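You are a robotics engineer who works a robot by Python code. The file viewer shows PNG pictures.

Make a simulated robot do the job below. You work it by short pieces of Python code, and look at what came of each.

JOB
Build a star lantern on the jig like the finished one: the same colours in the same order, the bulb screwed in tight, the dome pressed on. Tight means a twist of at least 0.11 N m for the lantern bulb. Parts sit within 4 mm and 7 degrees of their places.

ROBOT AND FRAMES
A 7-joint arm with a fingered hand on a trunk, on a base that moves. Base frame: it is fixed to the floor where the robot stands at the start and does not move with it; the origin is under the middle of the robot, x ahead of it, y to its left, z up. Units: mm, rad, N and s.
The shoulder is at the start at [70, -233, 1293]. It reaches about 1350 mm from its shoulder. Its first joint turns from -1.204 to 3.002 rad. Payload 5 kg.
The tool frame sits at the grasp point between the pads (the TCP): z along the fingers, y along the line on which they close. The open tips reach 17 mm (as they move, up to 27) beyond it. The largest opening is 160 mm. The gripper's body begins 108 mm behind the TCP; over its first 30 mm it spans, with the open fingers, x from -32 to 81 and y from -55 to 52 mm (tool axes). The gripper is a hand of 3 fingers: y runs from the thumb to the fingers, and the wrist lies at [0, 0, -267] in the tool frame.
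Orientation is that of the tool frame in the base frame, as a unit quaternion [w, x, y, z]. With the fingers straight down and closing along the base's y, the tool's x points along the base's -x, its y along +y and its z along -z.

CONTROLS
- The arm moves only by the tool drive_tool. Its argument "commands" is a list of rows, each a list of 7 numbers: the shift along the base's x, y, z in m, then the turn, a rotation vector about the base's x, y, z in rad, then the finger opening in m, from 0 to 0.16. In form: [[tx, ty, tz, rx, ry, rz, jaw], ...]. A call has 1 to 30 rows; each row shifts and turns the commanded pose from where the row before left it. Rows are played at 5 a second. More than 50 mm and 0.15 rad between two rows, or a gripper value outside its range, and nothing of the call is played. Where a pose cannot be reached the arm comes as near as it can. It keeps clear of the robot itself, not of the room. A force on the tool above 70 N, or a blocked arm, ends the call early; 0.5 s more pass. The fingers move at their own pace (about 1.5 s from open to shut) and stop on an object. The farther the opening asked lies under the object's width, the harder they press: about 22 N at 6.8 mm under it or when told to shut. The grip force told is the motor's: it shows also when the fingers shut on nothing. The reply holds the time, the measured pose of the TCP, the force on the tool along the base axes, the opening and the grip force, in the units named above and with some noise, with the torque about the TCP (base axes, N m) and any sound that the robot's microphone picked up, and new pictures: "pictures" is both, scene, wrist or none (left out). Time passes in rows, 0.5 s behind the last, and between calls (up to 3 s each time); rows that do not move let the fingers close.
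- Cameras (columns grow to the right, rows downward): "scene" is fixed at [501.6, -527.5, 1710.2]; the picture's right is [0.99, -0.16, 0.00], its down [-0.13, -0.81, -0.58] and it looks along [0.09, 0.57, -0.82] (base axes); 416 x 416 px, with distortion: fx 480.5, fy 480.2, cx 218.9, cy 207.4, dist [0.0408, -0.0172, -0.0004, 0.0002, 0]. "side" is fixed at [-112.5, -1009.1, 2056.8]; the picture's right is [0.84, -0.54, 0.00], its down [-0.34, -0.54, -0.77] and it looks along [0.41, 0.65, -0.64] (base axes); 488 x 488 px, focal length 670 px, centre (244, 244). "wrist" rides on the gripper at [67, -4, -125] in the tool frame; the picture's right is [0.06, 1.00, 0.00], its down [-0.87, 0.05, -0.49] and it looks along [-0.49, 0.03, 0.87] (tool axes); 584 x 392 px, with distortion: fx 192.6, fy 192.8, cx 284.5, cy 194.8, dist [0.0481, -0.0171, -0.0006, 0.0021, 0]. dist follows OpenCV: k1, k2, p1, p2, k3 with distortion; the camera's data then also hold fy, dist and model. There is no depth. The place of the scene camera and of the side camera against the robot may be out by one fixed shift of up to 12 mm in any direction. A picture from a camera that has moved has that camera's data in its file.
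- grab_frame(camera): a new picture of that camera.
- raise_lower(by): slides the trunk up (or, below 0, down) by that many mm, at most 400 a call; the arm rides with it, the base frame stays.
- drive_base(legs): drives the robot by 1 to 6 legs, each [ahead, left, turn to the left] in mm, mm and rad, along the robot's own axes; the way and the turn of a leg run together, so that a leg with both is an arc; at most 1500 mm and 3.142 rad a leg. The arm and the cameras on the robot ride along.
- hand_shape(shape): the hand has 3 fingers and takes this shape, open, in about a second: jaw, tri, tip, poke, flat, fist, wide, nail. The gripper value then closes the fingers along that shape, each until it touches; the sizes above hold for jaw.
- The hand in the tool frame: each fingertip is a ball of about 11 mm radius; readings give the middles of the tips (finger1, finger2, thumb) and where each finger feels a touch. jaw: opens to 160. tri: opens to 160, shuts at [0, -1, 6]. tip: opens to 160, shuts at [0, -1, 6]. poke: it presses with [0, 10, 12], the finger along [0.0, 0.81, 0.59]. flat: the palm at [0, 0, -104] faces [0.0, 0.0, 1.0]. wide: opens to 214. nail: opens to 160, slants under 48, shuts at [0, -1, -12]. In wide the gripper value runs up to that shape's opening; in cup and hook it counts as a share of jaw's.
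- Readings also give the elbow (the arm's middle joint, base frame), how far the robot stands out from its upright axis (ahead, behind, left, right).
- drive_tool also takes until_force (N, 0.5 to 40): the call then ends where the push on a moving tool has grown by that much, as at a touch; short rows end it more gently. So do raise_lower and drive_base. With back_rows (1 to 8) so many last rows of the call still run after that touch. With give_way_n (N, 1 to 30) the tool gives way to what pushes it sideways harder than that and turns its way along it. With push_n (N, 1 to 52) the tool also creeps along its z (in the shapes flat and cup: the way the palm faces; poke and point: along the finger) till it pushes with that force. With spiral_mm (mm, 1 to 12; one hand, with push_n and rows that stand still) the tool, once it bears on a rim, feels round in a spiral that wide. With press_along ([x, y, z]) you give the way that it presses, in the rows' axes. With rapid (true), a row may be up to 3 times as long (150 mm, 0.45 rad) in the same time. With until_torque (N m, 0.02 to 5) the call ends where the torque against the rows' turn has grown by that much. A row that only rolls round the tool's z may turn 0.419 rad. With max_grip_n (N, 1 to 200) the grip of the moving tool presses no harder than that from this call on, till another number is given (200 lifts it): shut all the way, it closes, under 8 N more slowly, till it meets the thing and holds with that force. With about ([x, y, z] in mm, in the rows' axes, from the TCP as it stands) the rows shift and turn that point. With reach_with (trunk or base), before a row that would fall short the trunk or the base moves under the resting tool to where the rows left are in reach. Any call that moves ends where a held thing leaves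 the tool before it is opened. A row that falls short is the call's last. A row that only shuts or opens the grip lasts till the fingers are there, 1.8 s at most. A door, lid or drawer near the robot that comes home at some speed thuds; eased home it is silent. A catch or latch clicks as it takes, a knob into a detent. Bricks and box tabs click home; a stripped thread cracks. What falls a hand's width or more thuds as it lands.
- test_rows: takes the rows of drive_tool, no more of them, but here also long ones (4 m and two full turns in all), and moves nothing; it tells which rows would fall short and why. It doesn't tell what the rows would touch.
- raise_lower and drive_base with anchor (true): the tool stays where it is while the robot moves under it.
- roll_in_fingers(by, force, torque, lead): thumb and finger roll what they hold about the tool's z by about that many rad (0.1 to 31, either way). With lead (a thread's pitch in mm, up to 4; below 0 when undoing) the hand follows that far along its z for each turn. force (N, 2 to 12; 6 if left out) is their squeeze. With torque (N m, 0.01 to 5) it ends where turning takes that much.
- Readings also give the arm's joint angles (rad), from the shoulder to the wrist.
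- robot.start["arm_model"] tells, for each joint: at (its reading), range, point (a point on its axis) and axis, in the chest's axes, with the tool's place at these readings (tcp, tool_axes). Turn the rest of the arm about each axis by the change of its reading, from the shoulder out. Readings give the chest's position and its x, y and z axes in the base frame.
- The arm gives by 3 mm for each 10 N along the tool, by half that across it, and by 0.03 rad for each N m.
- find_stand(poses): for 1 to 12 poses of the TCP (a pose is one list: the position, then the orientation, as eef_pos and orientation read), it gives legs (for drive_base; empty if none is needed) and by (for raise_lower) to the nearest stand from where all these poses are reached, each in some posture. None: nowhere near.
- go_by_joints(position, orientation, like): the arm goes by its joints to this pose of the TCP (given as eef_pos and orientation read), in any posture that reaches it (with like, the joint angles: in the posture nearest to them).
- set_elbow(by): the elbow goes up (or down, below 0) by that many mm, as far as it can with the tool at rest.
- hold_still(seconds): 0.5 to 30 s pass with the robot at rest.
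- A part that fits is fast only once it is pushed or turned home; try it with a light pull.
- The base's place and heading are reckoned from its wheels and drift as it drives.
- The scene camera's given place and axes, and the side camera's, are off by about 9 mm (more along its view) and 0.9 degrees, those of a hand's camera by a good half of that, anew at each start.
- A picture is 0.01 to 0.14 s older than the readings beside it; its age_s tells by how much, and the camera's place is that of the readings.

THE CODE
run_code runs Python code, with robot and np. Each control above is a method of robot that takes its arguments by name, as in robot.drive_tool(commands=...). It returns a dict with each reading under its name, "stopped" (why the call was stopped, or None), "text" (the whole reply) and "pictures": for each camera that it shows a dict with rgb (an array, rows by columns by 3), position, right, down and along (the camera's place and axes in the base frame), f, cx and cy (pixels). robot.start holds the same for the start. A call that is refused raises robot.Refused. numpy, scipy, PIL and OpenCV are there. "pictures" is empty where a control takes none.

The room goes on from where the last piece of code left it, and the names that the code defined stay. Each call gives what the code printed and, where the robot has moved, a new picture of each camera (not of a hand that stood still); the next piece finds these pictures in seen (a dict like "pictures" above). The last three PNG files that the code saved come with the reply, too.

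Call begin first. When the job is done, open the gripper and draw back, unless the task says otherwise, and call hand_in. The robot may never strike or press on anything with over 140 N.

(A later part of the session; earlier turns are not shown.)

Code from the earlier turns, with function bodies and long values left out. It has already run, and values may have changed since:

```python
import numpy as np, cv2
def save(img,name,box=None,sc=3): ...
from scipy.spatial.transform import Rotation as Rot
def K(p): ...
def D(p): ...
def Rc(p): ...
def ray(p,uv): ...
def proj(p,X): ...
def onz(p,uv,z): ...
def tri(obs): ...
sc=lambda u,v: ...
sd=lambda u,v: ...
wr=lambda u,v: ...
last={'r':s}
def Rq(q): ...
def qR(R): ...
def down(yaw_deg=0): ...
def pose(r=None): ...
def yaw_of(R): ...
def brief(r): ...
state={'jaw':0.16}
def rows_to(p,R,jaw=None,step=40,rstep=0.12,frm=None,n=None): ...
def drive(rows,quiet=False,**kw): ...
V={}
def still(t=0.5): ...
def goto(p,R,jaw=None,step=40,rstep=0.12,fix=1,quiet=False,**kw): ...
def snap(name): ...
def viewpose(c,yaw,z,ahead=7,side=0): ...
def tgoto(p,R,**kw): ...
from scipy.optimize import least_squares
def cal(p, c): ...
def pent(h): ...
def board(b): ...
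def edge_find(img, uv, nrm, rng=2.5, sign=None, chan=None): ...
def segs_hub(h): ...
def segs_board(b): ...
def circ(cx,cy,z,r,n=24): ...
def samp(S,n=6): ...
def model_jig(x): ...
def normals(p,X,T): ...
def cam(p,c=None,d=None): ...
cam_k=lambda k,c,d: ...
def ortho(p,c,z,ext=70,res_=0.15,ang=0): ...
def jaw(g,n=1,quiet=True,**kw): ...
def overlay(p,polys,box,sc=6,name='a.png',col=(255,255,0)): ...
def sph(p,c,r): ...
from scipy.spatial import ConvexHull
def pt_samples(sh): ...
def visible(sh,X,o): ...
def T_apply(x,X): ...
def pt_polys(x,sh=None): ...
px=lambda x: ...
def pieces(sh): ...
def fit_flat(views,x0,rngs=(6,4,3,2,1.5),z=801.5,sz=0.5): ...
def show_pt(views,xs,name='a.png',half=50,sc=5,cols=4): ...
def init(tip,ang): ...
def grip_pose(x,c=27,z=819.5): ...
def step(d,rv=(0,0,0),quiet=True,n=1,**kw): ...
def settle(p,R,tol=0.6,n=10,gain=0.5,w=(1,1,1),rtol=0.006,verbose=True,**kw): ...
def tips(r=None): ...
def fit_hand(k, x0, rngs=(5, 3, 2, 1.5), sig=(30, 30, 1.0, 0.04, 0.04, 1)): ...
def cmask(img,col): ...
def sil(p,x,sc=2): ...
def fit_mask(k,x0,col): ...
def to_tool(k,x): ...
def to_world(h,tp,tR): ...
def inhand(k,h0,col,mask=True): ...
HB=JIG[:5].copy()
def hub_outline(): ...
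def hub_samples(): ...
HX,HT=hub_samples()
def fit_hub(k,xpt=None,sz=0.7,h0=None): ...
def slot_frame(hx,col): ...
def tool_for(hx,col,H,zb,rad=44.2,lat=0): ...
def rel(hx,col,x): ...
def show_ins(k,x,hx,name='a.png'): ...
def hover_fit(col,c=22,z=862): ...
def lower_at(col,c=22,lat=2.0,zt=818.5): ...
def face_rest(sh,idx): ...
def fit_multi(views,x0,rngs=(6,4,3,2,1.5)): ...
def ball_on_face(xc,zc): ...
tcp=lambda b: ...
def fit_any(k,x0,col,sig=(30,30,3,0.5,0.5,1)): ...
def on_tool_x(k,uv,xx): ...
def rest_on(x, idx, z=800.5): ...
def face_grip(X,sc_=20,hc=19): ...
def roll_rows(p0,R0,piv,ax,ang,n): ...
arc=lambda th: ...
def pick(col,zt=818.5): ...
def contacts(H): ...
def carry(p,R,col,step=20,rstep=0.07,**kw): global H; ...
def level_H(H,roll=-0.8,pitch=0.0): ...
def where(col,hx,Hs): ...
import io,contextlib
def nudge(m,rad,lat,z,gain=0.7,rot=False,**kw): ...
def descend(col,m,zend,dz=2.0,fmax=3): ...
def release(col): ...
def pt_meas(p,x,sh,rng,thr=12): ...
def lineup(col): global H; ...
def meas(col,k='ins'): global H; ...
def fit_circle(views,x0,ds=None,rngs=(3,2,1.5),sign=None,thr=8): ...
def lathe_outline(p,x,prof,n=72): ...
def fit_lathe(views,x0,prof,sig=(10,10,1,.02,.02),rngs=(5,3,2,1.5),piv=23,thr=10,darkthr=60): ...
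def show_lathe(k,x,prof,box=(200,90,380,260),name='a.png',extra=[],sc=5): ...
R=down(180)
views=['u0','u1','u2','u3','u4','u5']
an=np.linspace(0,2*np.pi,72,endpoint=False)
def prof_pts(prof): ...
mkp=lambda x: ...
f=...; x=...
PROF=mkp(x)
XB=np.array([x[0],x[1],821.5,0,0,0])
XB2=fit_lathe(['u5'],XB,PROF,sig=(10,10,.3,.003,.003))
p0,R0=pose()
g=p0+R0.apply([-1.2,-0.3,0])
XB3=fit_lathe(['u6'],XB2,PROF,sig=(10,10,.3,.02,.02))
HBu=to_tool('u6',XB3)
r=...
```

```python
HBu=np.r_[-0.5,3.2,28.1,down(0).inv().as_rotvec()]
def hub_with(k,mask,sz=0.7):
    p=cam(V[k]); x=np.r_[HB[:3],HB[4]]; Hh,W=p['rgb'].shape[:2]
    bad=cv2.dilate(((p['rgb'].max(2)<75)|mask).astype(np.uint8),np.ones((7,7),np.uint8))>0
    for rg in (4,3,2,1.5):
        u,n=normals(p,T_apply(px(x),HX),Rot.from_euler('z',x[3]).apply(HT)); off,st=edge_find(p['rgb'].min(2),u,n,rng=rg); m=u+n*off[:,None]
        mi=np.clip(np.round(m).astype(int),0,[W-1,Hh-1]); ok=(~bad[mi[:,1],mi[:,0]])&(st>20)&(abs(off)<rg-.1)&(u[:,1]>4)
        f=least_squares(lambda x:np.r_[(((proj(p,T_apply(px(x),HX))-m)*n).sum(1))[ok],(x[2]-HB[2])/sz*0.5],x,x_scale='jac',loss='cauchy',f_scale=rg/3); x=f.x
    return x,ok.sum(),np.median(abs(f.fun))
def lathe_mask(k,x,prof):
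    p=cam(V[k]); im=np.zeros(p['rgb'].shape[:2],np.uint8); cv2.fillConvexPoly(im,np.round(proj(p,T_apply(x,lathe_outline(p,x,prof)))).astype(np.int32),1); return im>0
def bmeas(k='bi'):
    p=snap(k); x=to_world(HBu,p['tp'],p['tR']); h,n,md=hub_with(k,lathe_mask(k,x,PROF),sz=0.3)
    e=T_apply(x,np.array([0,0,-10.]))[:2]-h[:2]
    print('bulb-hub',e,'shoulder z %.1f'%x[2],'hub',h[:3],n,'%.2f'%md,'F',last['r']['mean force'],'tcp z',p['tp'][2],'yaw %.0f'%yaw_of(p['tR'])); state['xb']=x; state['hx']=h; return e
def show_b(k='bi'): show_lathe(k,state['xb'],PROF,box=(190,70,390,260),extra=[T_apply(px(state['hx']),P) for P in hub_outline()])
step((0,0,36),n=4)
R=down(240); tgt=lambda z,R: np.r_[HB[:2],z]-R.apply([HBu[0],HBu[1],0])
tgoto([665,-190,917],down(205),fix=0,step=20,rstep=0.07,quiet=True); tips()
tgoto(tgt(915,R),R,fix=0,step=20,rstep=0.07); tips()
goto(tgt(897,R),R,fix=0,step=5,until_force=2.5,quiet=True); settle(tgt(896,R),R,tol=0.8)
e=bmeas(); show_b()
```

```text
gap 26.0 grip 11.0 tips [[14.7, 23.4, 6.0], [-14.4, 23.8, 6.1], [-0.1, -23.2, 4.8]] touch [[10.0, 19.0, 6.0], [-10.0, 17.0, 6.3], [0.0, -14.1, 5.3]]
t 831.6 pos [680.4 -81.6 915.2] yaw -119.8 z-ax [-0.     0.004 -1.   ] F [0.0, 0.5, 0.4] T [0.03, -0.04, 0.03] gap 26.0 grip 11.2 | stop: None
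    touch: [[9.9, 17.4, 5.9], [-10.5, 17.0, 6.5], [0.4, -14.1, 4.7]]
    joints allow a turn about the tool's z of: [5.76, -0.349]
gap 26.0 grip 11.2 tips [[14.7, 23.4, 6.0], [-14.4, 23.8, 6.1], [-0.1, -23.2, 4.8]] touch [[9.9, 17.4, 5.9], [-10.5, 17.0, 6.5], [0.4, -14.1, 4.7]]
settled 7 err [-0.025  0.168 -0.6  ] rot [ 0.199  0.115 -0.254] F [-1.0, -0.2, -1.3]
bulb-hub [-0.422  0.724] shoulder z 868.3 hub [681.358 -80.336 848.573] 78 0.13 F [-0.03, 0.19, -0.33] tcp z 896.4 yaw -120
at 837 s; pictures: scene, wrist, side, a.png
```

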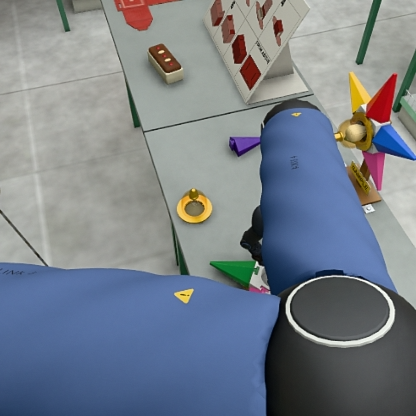

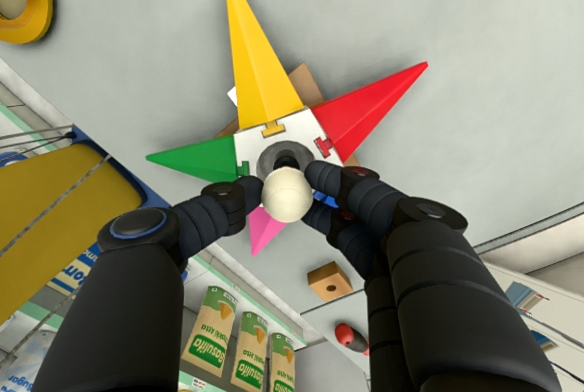

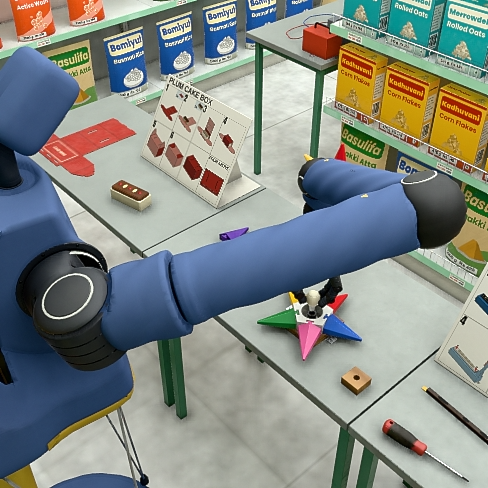

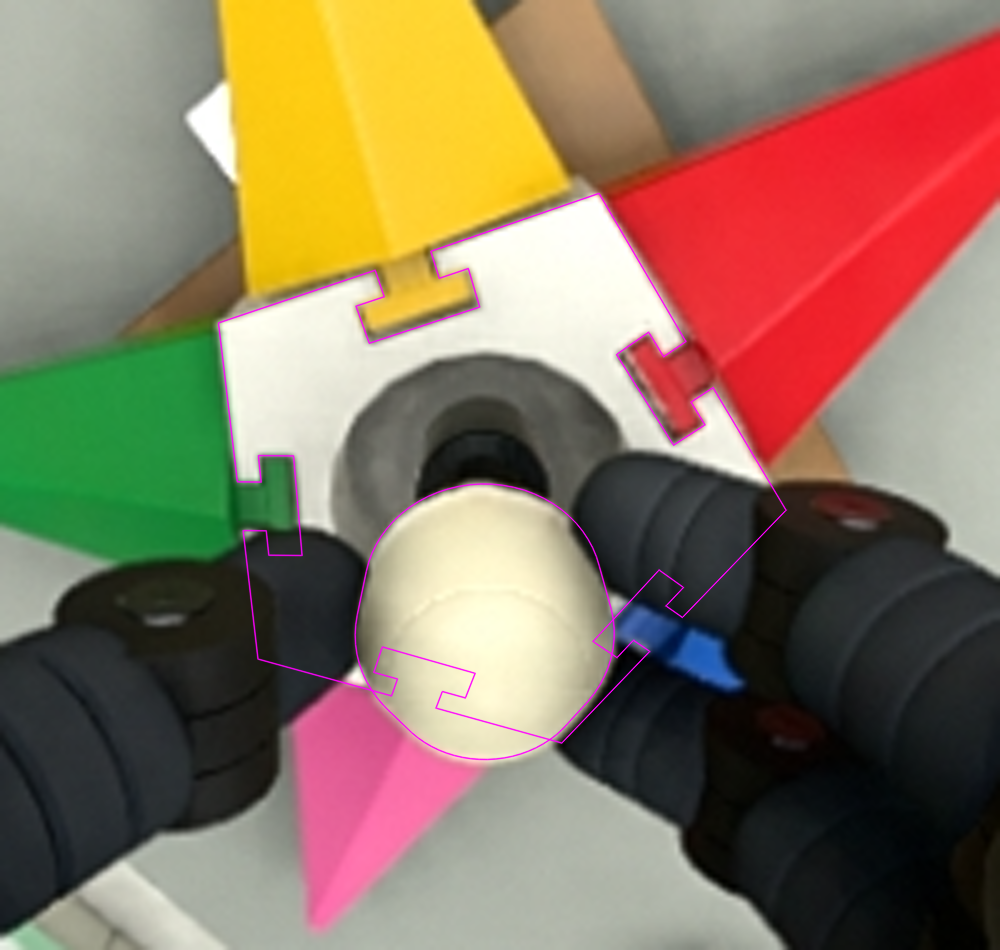

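```python
save(seen['side']['rgb'],'b.png',(290,275,340,330),16)
for i in range(14):
    r=step((-e[0]*0.6,-e[1]*0.6,-2),n=2,until_force=2); e=bmeas()
    if r['stopped'] or last['r']['mean force'][2]>1.2: print('touch',r['stopped']); break
tips(); show_b()
```

```text
bulb-hub [ 0.575 -0.373] shoulder z 865.9 hub [680.861 -80.339 848.015] 72 0.11 F [0.17, -0.12, -0.21] tcp z 894.0 yaw -120
bulb-hub [-0.87   0.416] shoulder z 861.6 hub [681.006 -81.328 847.227] 75 0.10 F [-0.27, 0.25, -0.34] tcp z 889.7 yaw -120
bulb-hub [0.552 0.409] shoulder z 861.5 hub [682.085 -79.921 847.923] 71 0.14 F [0.3, 0.35, -0.26] tcp z 889.6 yaw -120
bulb-hub [-0.222  0.064] shoulder z 859.9 hub [681.058 -80.676 847.971] 71 0.13 F [0.17, -0.06, 0.17] tcp z 888.0 yaw -120
bulb-hub [0.043 0.382] shoulder z 857.8 hub [680.993 -80.694 848.572] 73 0.13 F [-0.15, -0.07, 0.25] tcp z 885.9 yaw -120
bulb-hub [-0.008 -0.419] shoulder z 854.4 hub [682.044 -80.593 846.915] 65 0.15 F [-0.02, -0.33, -0.09] tcp z 882.5 yaw -120
bulb-hub [0.266 0.69 ] shoulder z 853.4 hub [680.971 -80.302 847.039] 62 0.17 F [0.22, -0.22, -0.5] tcp z 881.5 yaw -120
bulb-hub [-0.425  0.113] shoulder z 850.4 hub [681.661 -79.925 846.869] 69 0.16 F [0.03, -0.05, -0.32] tcp z 878.5 yaw -120
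bulb-hub [-0.212 -0.461] shoulder z 850.0 hub [679.749 -80.851 847.932] 65 0.15 F [0.2, 0.9, 1.38] tcp z 878.1 yaw -120
touch stopped in row 2: the force on the tool changed by as much as was asked; the commanded pose now lies on the row's line, as far along as the tool got
gap 26.0 grip 11.3 tips [[14.7, 23.4, 6.0], [-15.0, 23.1, 6.3], [0.0, -24.2, 5.2]] touch [[10.3, 17.8, 6.0], [-10.0, 17.3, 6.4], [0.2, -13.5, 4.3]]
at 849 s; pictures: scene, wrist, side, b.png, a.png
```

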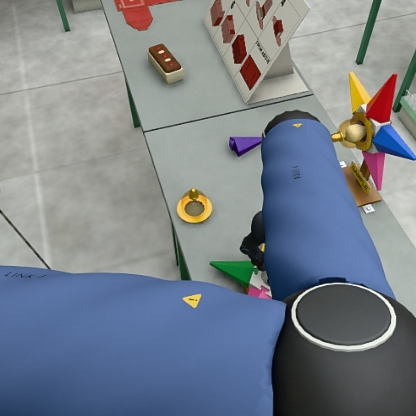

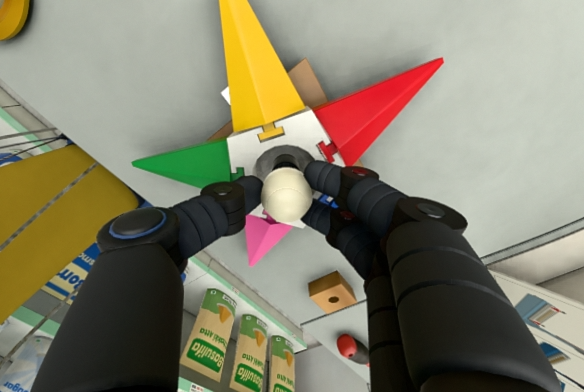

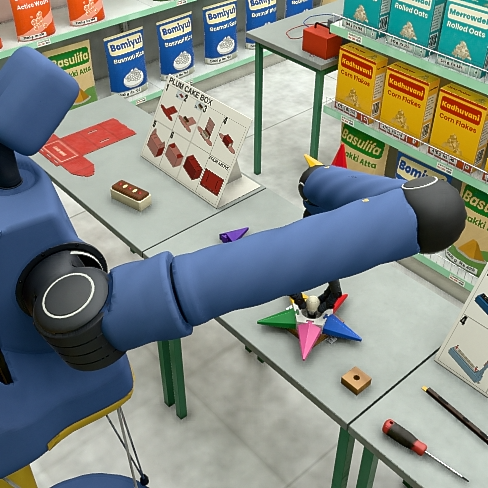

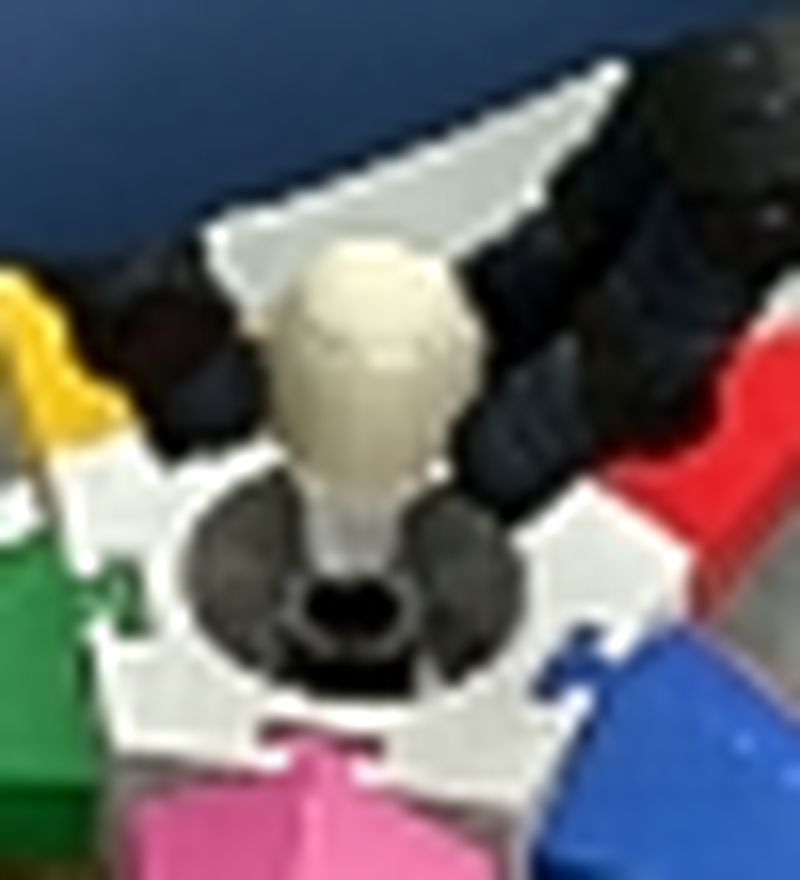

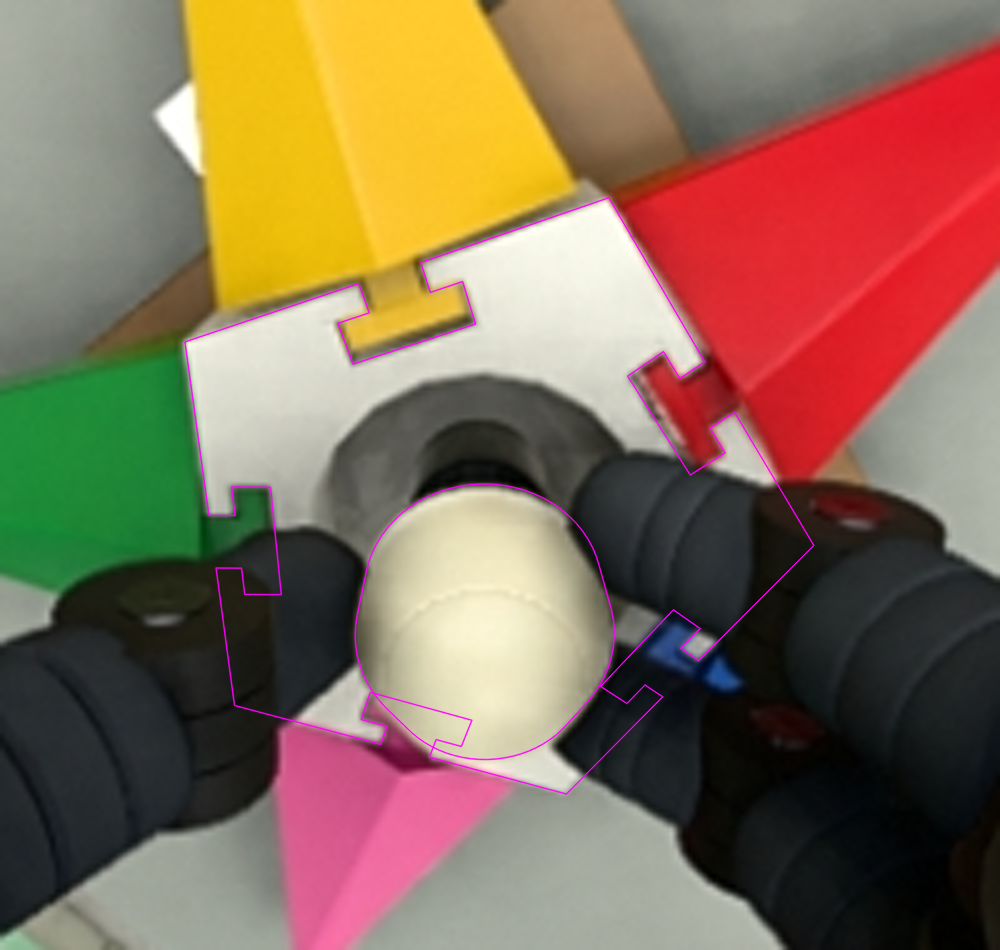

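```python
def turn(deg,push=2.5,ut=0.1,rate=0.14,**kw):
    p0,R0=pose(); n=int(np.ceil(abs(np.radians(deg))/rate)); ab=R0.apply([HBu[0],HBu[1],0])
    args=dict(about=[float(v) for v in ab],until_torque=ut,**kw)
    if push: args['push_n']=push
    r=drive([[0,0,0,0,0,-np.radians(deg)/n,state['jaw']]]*n,quiet=True,**args)
    p1,R1=pose(); c=p1+R1.apply([HBu[0],HBu[1],0])
    print('yaw %.0f z %.1f axis off'%(yaw_of(R1),p1[2]),c[:2]-HB[:2],'F',r['force'],'T',r['torque'],'grip',r['grip_force'],'|',r['stopped'],[l for l in r['text'].split('\n') if 'sound' in l or 'heard' in l or 'click' in l or 'crack' in l or 'push' in l])
    return r
for i in range(4):
    r=turn(80)
    if r['stopped']: break
print(r['text']); e=bmeas(); show_b()
```

```text
yaw 160 z 875.5 axis off [-1.424  0.072] F [-2.0, 1.2, 2.0] T [-0.01, -0.02, 0.0] grip 11.0 | None []
yaw 80 z 876.4 axis off [-0.002  0.873] F [0.1, 2.6, 3.5] T [0.01, 0.01, 0.0] grip 11.1 | None []
yaw -0 z 876.2 axis off [ 0.067 -0.501] F [3.0, 2.5, 1.0] T [0.02, -0.02, 0.0] grip 10.4 | None []
yaw -80 z 874.8 axis off [-0.207 -1.656] F [2.7, 1.0, 3.2] T [0.0, -0.03, 0.04] grip 11.1 | None []
t: 858.7
eef_pos: [677.9, -81.6, 874.8]
orientation: [-0.003, 0.645, 0.764, 0.002]
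force: [2.7, 1.0, 3.2]
torque: [0.0, -0.03, 0.04]
finger_gap: 25.9
grip_force: 11.1
shape: jaw
fingertips: [[14.9, 23.7, 5.5], [-15.0, 23.1, 6.3], [0.0, -24.2, 5.2]]
touch: [[10.9, 17.8, 5.8], [-10.1, 17.6, 5.2], [-0.1, -14.6, 4.4]]
joint angles: [1.543, 0.541, -1.655, 1.943, -1.485, -0.061, 2.8]
elbow: [568.8, -488.9, 1276.2]
joints allow a turn about the tool's z of: [0.175, -5.934]
trunk travel left (down, up): [-683.0, 257.0]
robot x, y, heading: [1.9, 2.3, -0.002]
stands out: [755.0, 280.0, 280.0, 573.0]
chest position: [5.9, -3.7, 1293.9]
chest axes: [[1.0, 0.0, -0.0047], [0.0, 1.0, 0.0031], [0.0047, -0.0031, 1.0]]
bulb-hub [ 0.084 -0.058] shoulder z 846.6 hub [680.878 -81.13  847.507] 71 0.14 F [2.17, 1.07, 2.46] tcp z 874.7 yaw -80
at 859 s; pictures: scene, wrist, side, a.png
```

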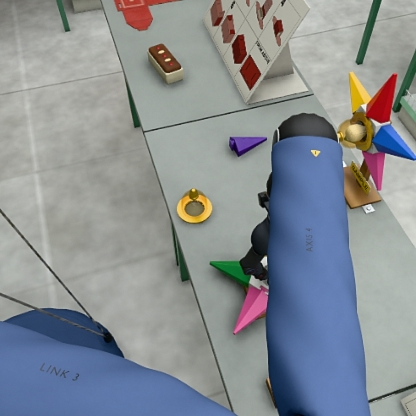

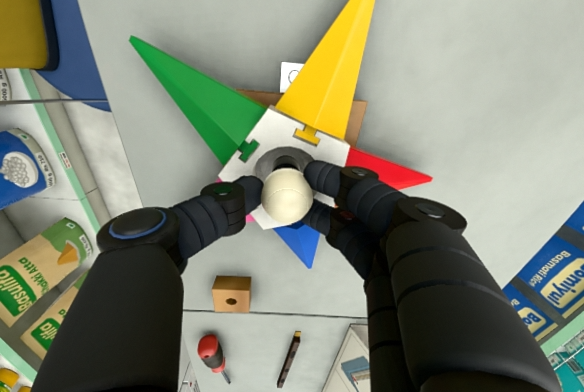

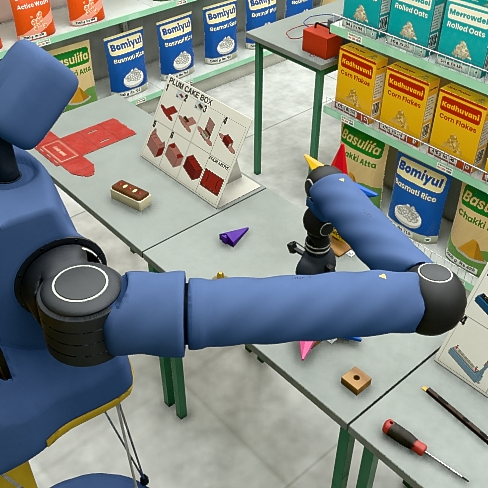

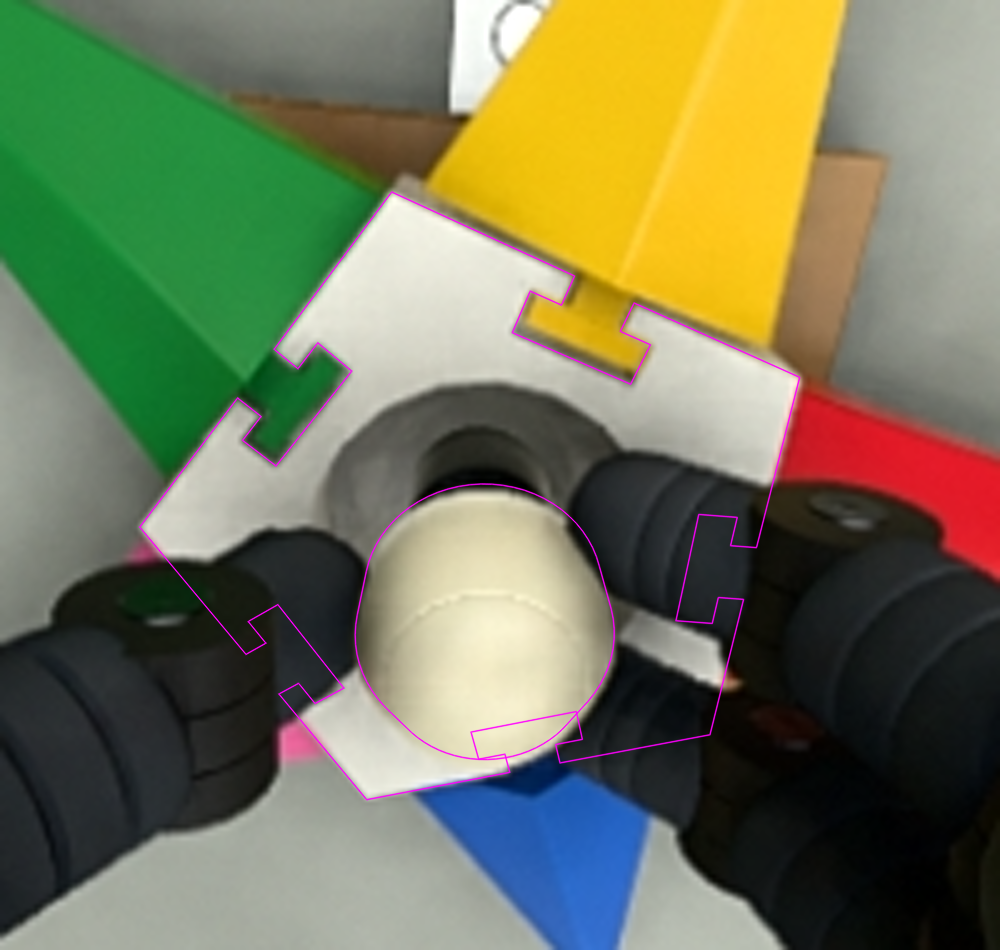

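```python
for i in range(4):
    r=step((0,0,0.9),until_force=4); r=still(); print(r['eef_pos'],r['mean force'])
    if r['mean force'][2]<-2.0: break
```

```text
[678.1, -81.3, 874.7] [0.94, -0.63, 3.75]
[677.6, -80.4, 875.2] [0.8, -0.26, 1.46]
[677.3, -80.5, 875.0] [-0.21, -0.63, 0.94]
[677.4, -80.5, 875.2] [0.34, -0.41, -0.83]
at 865 s; pictures: scene, wrist, side
```

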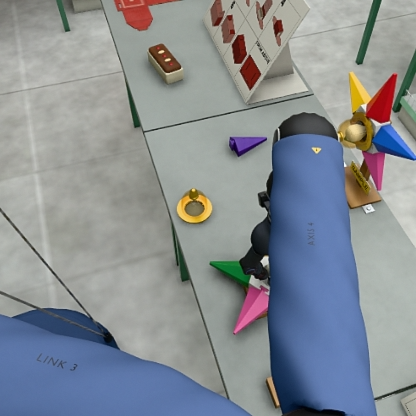

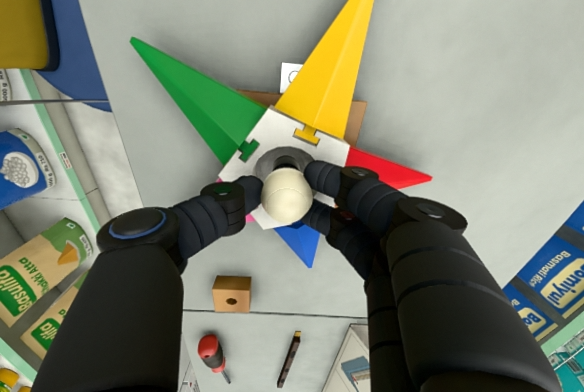

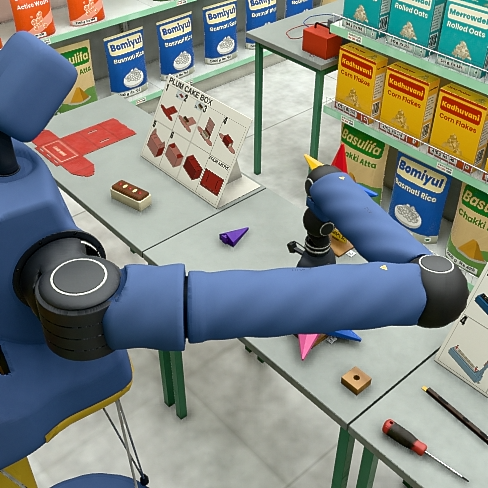

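```python
for i in range(3):
    r=step((0,0,0.9),until_force=4); r=still(); print(r['eef_pos'],r['mean force'])
    if r['mean force'][2]<-2.0: break
```

```text
[678.9, -79.2, 875.1] [-0.33, 0.06, -1.52]
[676.9, -81.1, 874.3] [-0.05, -0.25, -1.77]
[678.3, -79.3, 875.7] [0.39, 0.17, -2.04]
at 868 s; pictures: scene, wrist, side
```

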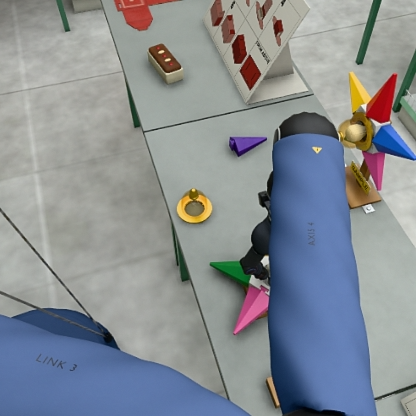

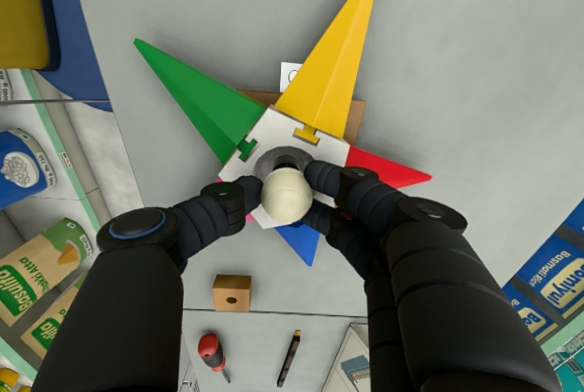

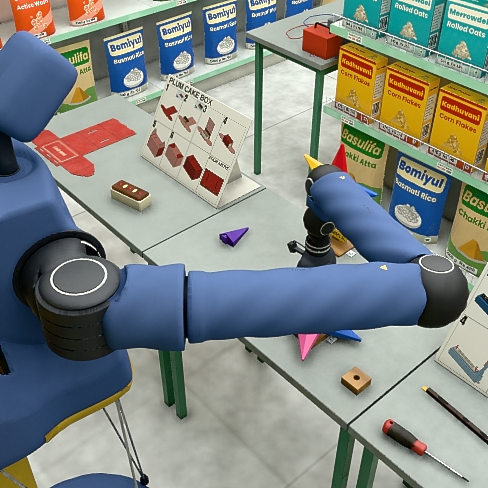

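```python
step((0,0,-2)); jaw(34); jaw(44)
r=robot.set_elbow(by=150); last['r']=r; print(r['elbow'],r['joint angles'],r['eef_pos'])
def bulb_z(k='bz'):
    p=snap(k); x0=np.r_[HB[:2],state.get('zb',847.),0,0,0]
    h,n,md=hub_with(k,lathe_mask(k,x0,PROF),sz=0.3); x0[:2]=h[:2]
    with contextlib.redirect_stdout(io.StringIO()): x=fit_lathe([k],x0,PROF,sig=(.02,.02,10,.0005,.0005),rngs=(4,3,2,1.5),thr=6)
    print('bulb shoulder z %.2f rel. hub top %.2f'%(x[2],x[2]-h[2]),'xy off',x[:2]-h[:2],'in tool',to_tool(k,x)[:3]); state['zb']=x[2]; state['xb']=x; state['hx']=h; return x,h
def rewind(z,y0,y1=240):
    for y in np.linspace(y0,y1,int(abs(y1-y0)/85)+2)[1:]:
        R=down(y); goto(tgt(z,R),R,fix=0,quiet=True,rstep=0.14,until_force=4)
    settle(tgt(z,R),R,tol=0.8)
rewind(877,-80)
x,h=bulb_z(); show_b('bz'); print(last['r']['elbow'],last['r']['joint angles'])
```

```text
[570.5, -492.8, 1299.4] [1.548, 0.536, -1.716, 1.93, -1.428, -0.075, 2.789] [678.0, -80.9, 874.8]
settled 10 err [0.375 0.168 0.4  ] rot [ 0.428 -0.283 -0.098] F [-1.1, 0.0, -0.4]
bulb shoulder z 849.11 rel. hub top 1.45 xy off [-0.    -0.002] in tool [-2.397  3.714 28.27 ]
[576.8, -417.4, 1482.1] [1.923, 0.386, -2.25, 1.972, -0.951, 0.096, -2.681]
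at 888 s; pictures: scene, wrist, side, a.png
```

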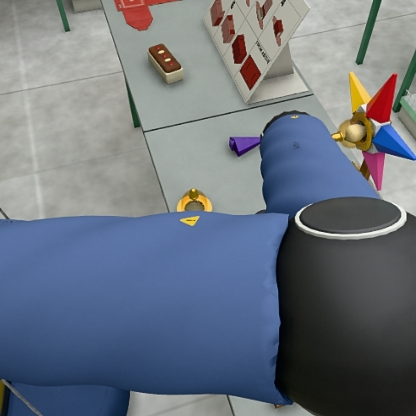

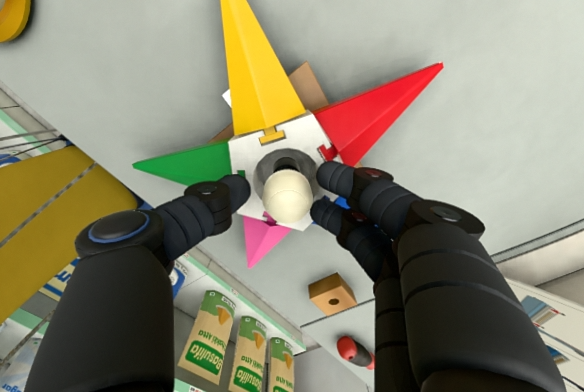

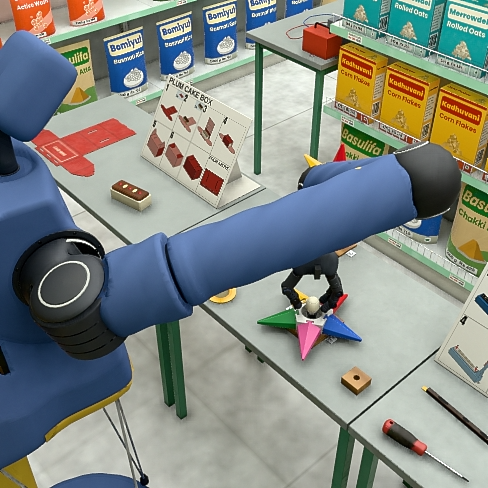

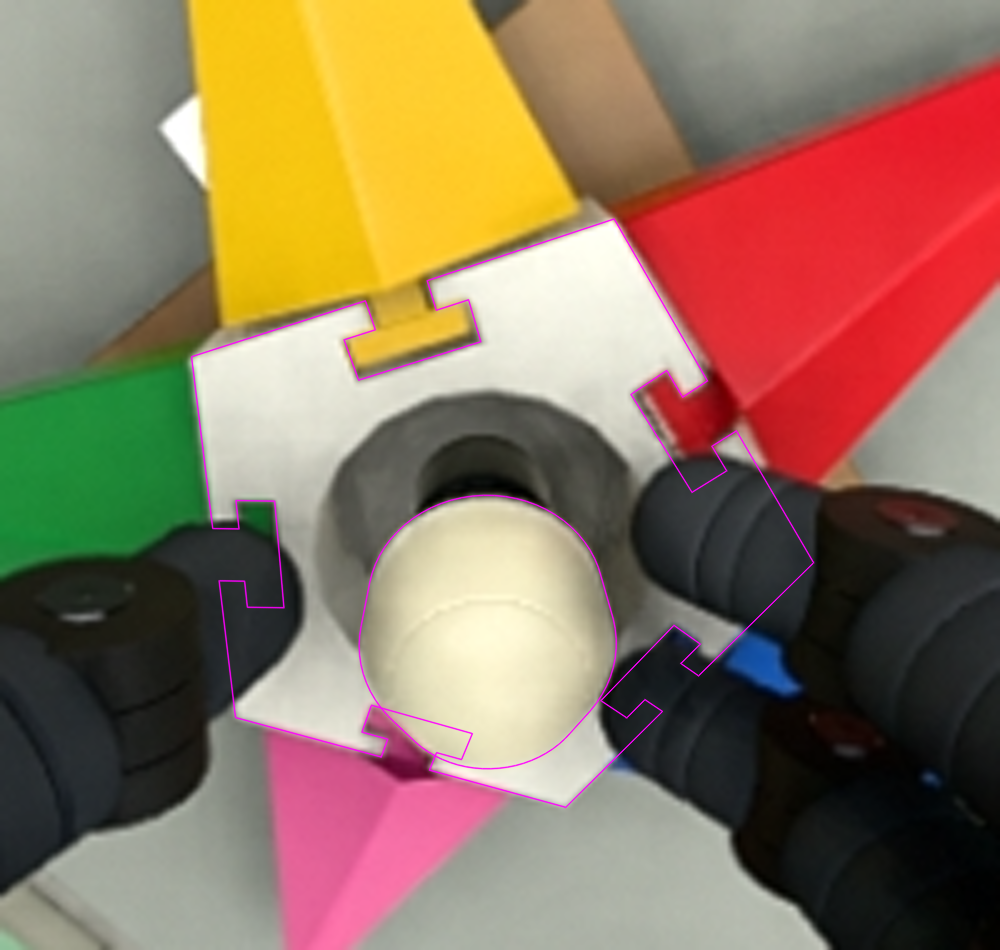

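```python
def regrip(x,zt,f=8):
    p0,R0=pose(); g=np.r_[x[:2],zt]-R0.apply([-0.5,3.2,0]); settle(g,down(yaw_of(R0)),tol=0.7)
    jaw(34,max_grip_n=f); jaw(29); jaw(22); still(); tips(); print(last['r']['mean force'],last['r']['torque'])
regrip(x,877.5)
for i in range(4):
    r=turn(78,push=2.0,ut=0.08,rate=0.08)
    if r['stopped']: break
```

```text
settled 4 err [-0.133  0.288 -0.203] rot [ 0.057 -0.099 -0.   ] F [-0.9, -0.6, 0.3]
gap 26.7 grip 7.9 tips [[14.4, 23.1, 6.3], [-15.1, 23.8, 7.0], [-0.6, -24.0, 5.2]] touch [[9.8, 16.6, 6.1], [-10.6, 15.6, 5.5], [-0.5, -15.4, 5.3]]
[0.3, 0.08, -0.07] [-0.02, 0.0, -0.01]
yaw 162 z 877.1 axis off [-1.708 -0.89 ] F [-1.5, -0.1, 3.0] T [0.01, 0.01, 0.03] grip 8.2 | None []
yaw 84 z 876.0 axis off [ 0.623 -1.972] F [-1.4, 2.3, 2.5] T [0.04, 0.01, 0.0] grip 8.5 | None []
yaw 6 z 876.9 axis off [-0.981 -0.765] F [-1.6, 4.4, 0.9] T [0.07, -0.01, 0.02] grip 8.4 | None []
yaw -72 z 876.0 axis off [ 0.15  -0.873] F [-1.3, 2.7, 1.8] T [-0.01, -0.01, 0.05] grip 8.1 | None []
at 909 s; pictures: scene, wrist, side
```

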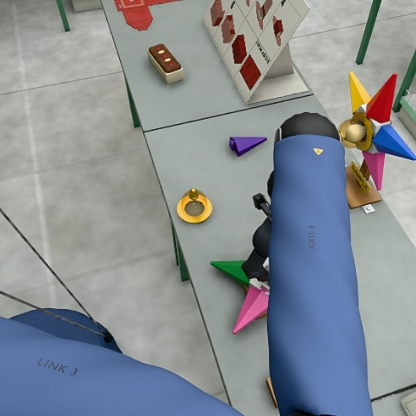

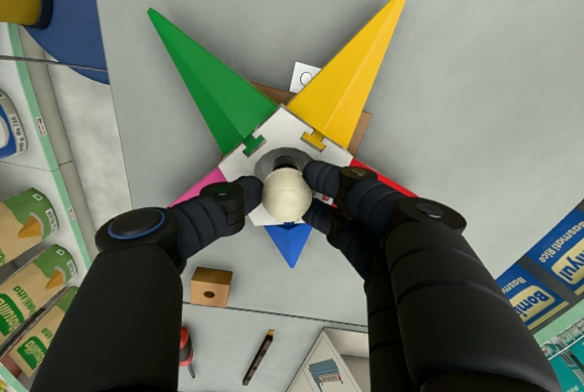

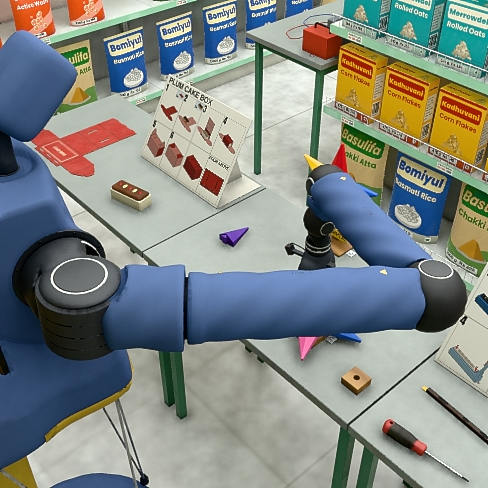

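```python
def cycle_back():
    y=yaw_of(pose()[1]); y=y if y>-100 else y+360
    step((0,0,1.0)); jaw(34); jaw(44); p0,R0=pose(); settle(tgt(877.5,R0),down(y),tol=1.0,n=4,verbose=False)
    rewind(877.5,y); return bulb_z()
x,h=cycle_back(); show_b('bz')
```

```text
settled 8 err [-0.225  0.068 -0.5  ] rot [-0.157  0.042 -0.254] F [0.5, 0.1, 0.0]
bulb shoulder z 845.64 rel. hub top -1.30 xy off [ 0.    -0.002] in tool [-1.698  3.517 31.272]
at 928 s; pictures: scene, wrist, side, a.png
```

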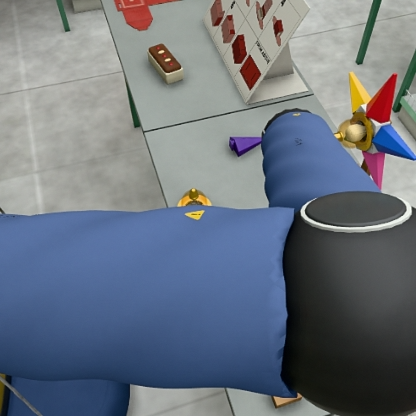

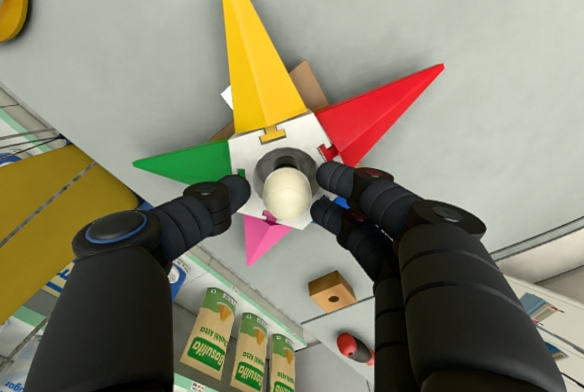

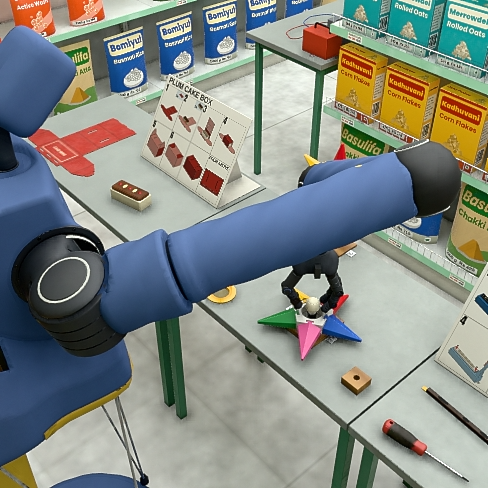

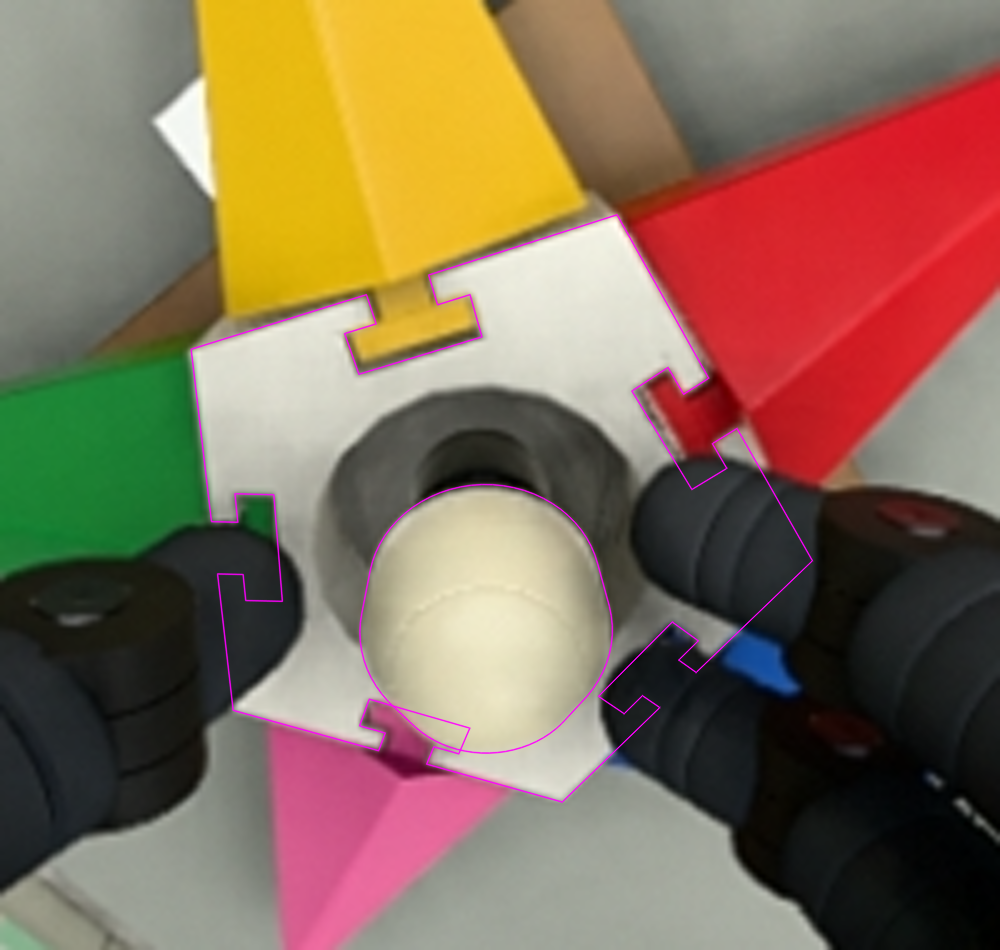

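```python
regrip(x,875)
for i in range(4):
    r=turn(78,push=1.5,ut=0.08,rate=0.08)
    if r['stopped']: break
if not r['stopped']:
    x,h=cycle_back(); show_b('bz')
```

```text
settled 10 err [0.253 0.08  1.004] rot [-0.199 -0.114 -0.156] F [0.6, 0.7, -0.1]
gap 27.8 grip 7.2 tips [[15.1, 23.6, 5.2], [-14.7, 22.6, 6.0], [0.4, -24.1, 3.8]] touch [[10.9, 17.2, 5.5], [-9.0, 16.9, 6.2], [-0.7, -14.5, 4.6]]
[0.05, -0.28, 0.01] [-0.01, -0.01, 0.02]
yaw 162 z 875.9 axis off [-0.026 -2.18 ] F [-3.3, 1.9, -0.2] T [0.02, 0.02, -0.02] grip 8.6 | None []
yaw 84 z 875.2 axis off [-0.171 -1.55 ] F [-1.0, 3.0, 0.3] T [0.03, 0.03, 0.04] grip 8.3 | None []
yaw 6 z 874.5 axis off [0.238 0.134] F [1.7, 2.3, 1.7] T [0.06, -0.01, 0.03] grip 8.2 | None []
yaw -72 z 871.9 axis off [ 0.251 -1.982] F [0.8, 2.4, 1.3] T [0.0, 0.0, 0.03] grip 8.0 | None []
settled 8 err [ 0.475 -0.432 -0.1  ] rot [ 0.313 -0.084  0.001] F [-0.6, 0.7, 0.2]
bulb shoulder z 844.09 rel. hub top -3.32 xy off [ 0.001 -0.002] in tool [-1.764  3.416 33.194]
at 972 s; pictures: scene, wrist, side, a.png
```

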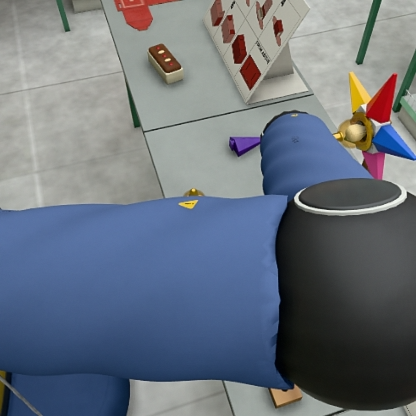

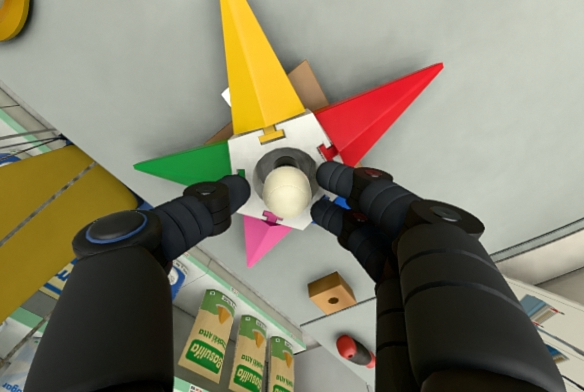

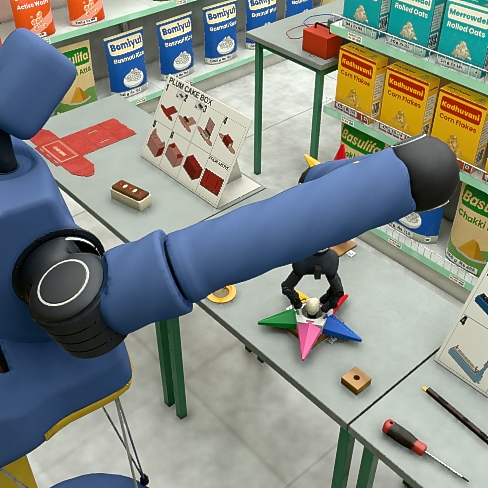

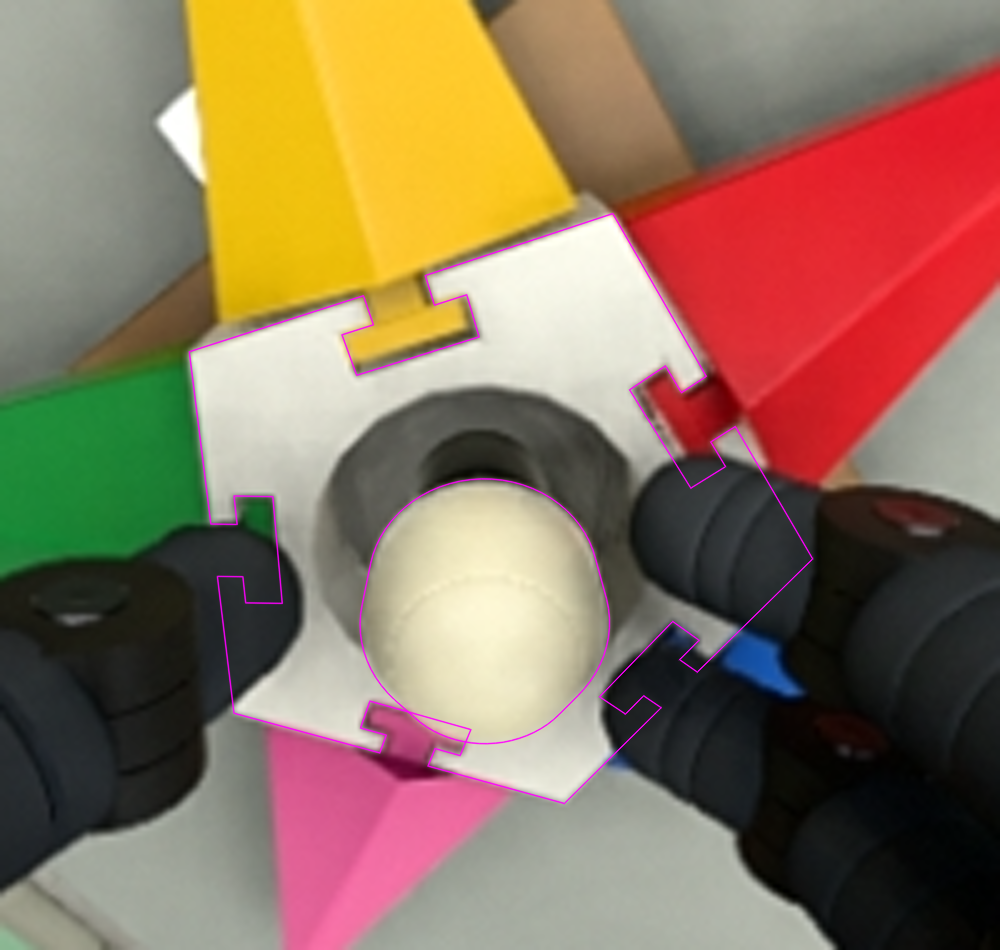

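```python
def tq(t=1.0,n=6):
    v=[still(0.5)['torque'][2] for i in range(n)]; return float(np.mean(v))
print('zero',tq(n=8))
regrip(x,874)
for i in range(8):
    r=turn(39,push=1.2,ut=0.07,rate=0.06)
    if r['stopped'] or r['torque'][2]>0.085: break
print('held torque',tq(),last['r']['text'])
```

```text
zero 0.013750000000000002
settled 3 err [-0.404 -0.078 -0.007] rot [-0.099 -0.057 -0.156] F [-0.1, -0.7, 0.0]
gap 26.9 grip 6.4 tips [[15.7, 23.3, 5.4], [-15.8, 23.8, 5.4], [-0.5, -24.4, 5.4]] touch [[11.1, 16.8, 6.0], [-10.3, 16.0, 6.3], [1.4, -14.7, 5.4]]
[0.91, 0.0, 0.09] [0.01, 0.04, -0.02]
yaw -159 z 872.3 axis off [-1.255 -1.464] F [-0.3, 3.6, 2.2] T [-0.02, 0.0, 0.04] grip 8.0 | None []
yaw 162 z 872.8 axis off [-0.296 -0.495] F [-2.0, 3.7, 0.3] T [0.03, 0.0, 0.02] grip 7.7 | None []
yaw 123 z 873.3 axis off [-1.101 -2.924] F [-0.4, 4.8, 3.0] T [0.08, -0.01, -0.02] grip 8.1 | None []
yaw 110 z 873.2 axis off [-0.924 -2.221] F [-0.4, 2.1, 0.2] T [0.03, 0.01, 0.06] grip 8.3 | stopped in row 5: the torque grew by the amount asked; the commanded pose is now the measured one []
held torque 0.05333333333333334 t: 993.8
eef_pos: [683.6, -81.7, 873.5]
orientation: [0.001, 0.819, -0.574, -0.002]
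force: [0.7, 1.2, -0.1]
mean force: [0.34, 2.14, 0.05]
torque: [0.06, -0.03, 0.09]
finger_gap: 27.5
grip_force: 8.3
shape: jaw
fingertips: [[15.7, 23.3, 5.4], [-15.8, 23.8, 5.4], [-0.5, -24.5, 4.9]]
touch: [[11.3, 16.3, 6.2], [-9.6, 15.9, 5.9], [1.5, -15.4, 5.7]]
joint angles: [1.745, 0.476, -2.004, 1.932, -1.189, 0.023, -0.492]
elbow: [578.9, -459.9, 1396.7]
trunk travel left (down, up): [-713.0, 227.0]
robot x, y, heading: [1.9, 2.3, -0.002]
stands out: [763.0, 280.0, 280.0, 554.0]
chest position: [7.1, -4.4, 1321.7]
chest axes: [[1.0, 0.0, -0.0049], [0.0, 1.0, 0.0029], [0.0049, -0.0029, 1.0]]
at 994 s; pictures: scene, wrist, side
```

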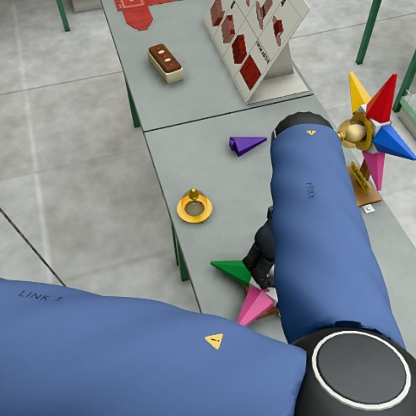

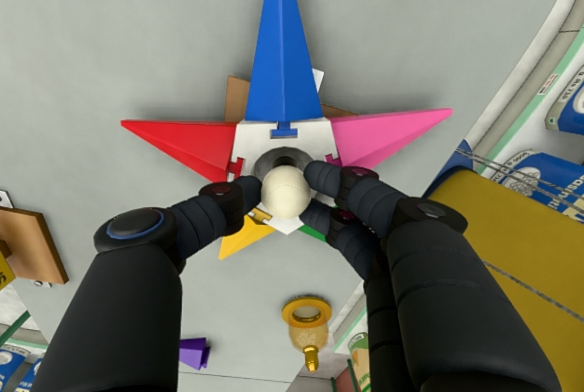

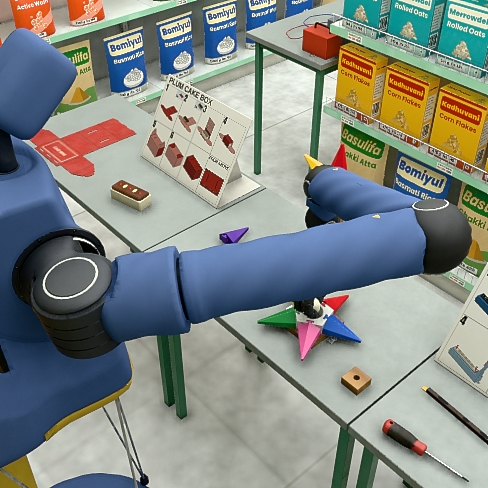

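```python
def tq_axis(n=8):
    v=[]
    for i in range(n):
        r=still(0.5); off=pose()[1].apply([HBu[0],HBu[1],0])/1000; v.append(r['torque'][2]-np.cross(off,r['mean force'])[2])
    return float(np.mean(v)),float(np.std(v)/np.sqrt(n))
def small_turn(deg):
    ab=pose()[1].apply([HBu[0],HBu[1],0])
    r=drive([[0,0,0,0,0,-np.radians(deg)/2,state['jaw']]]*2,quiet=True,about=[float(v) for v in ab])
    extra=[l for l in r['text'].split('\n') if l.split(':')[0] not in ('t','eef_pos','orientation','force','torque','finger_gap','grip_force','shape','fingertips','joint angles','elbow','trunk travel left (down, up)','robot x, y, heading','stands out','chest position','chest axes','touch',"joints allow a turn about the tool's z of")]
    if extra: print(extra)
jaw(18,max_grip_n=14); still(); tips(); print(tq_axis())
for i in range(10):
    small_turn(2); t,se=tq_axis(); print('yaw %.1f torque %.3f +- %.3f'%(yaw_of(pose()[1]),t,se),last['r']['mean force'],last['r']['grip_force'])
    if t>0.135: break
```

```text
gap 25.6 grip 14.3 tips [[14.9, 23.3, 6.2], [-15.8, 23.8, 5.4], [-0.1, -24.3, 3.1]] touch [[10.9, 15.9, 6.3], [-10.3, 16.3, 5.3], [1.3, -15.4, 4.1]]
(0.03634683067233192, 0.008424687004250146)
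yaw 108.0 torque 0.114 +- 0.009 [-0.15, 2.97, 1.03] 13.8
yaw 106.1 torque 0.119 +- 0.007 [0.5, 4.32, 1.59] 13.8
yaw 104.4 torque 0.138 +- 0.007 [0.14, 5.08, 3.26] 14.4
at 1013 s; pictures: scene, wrist, side
```

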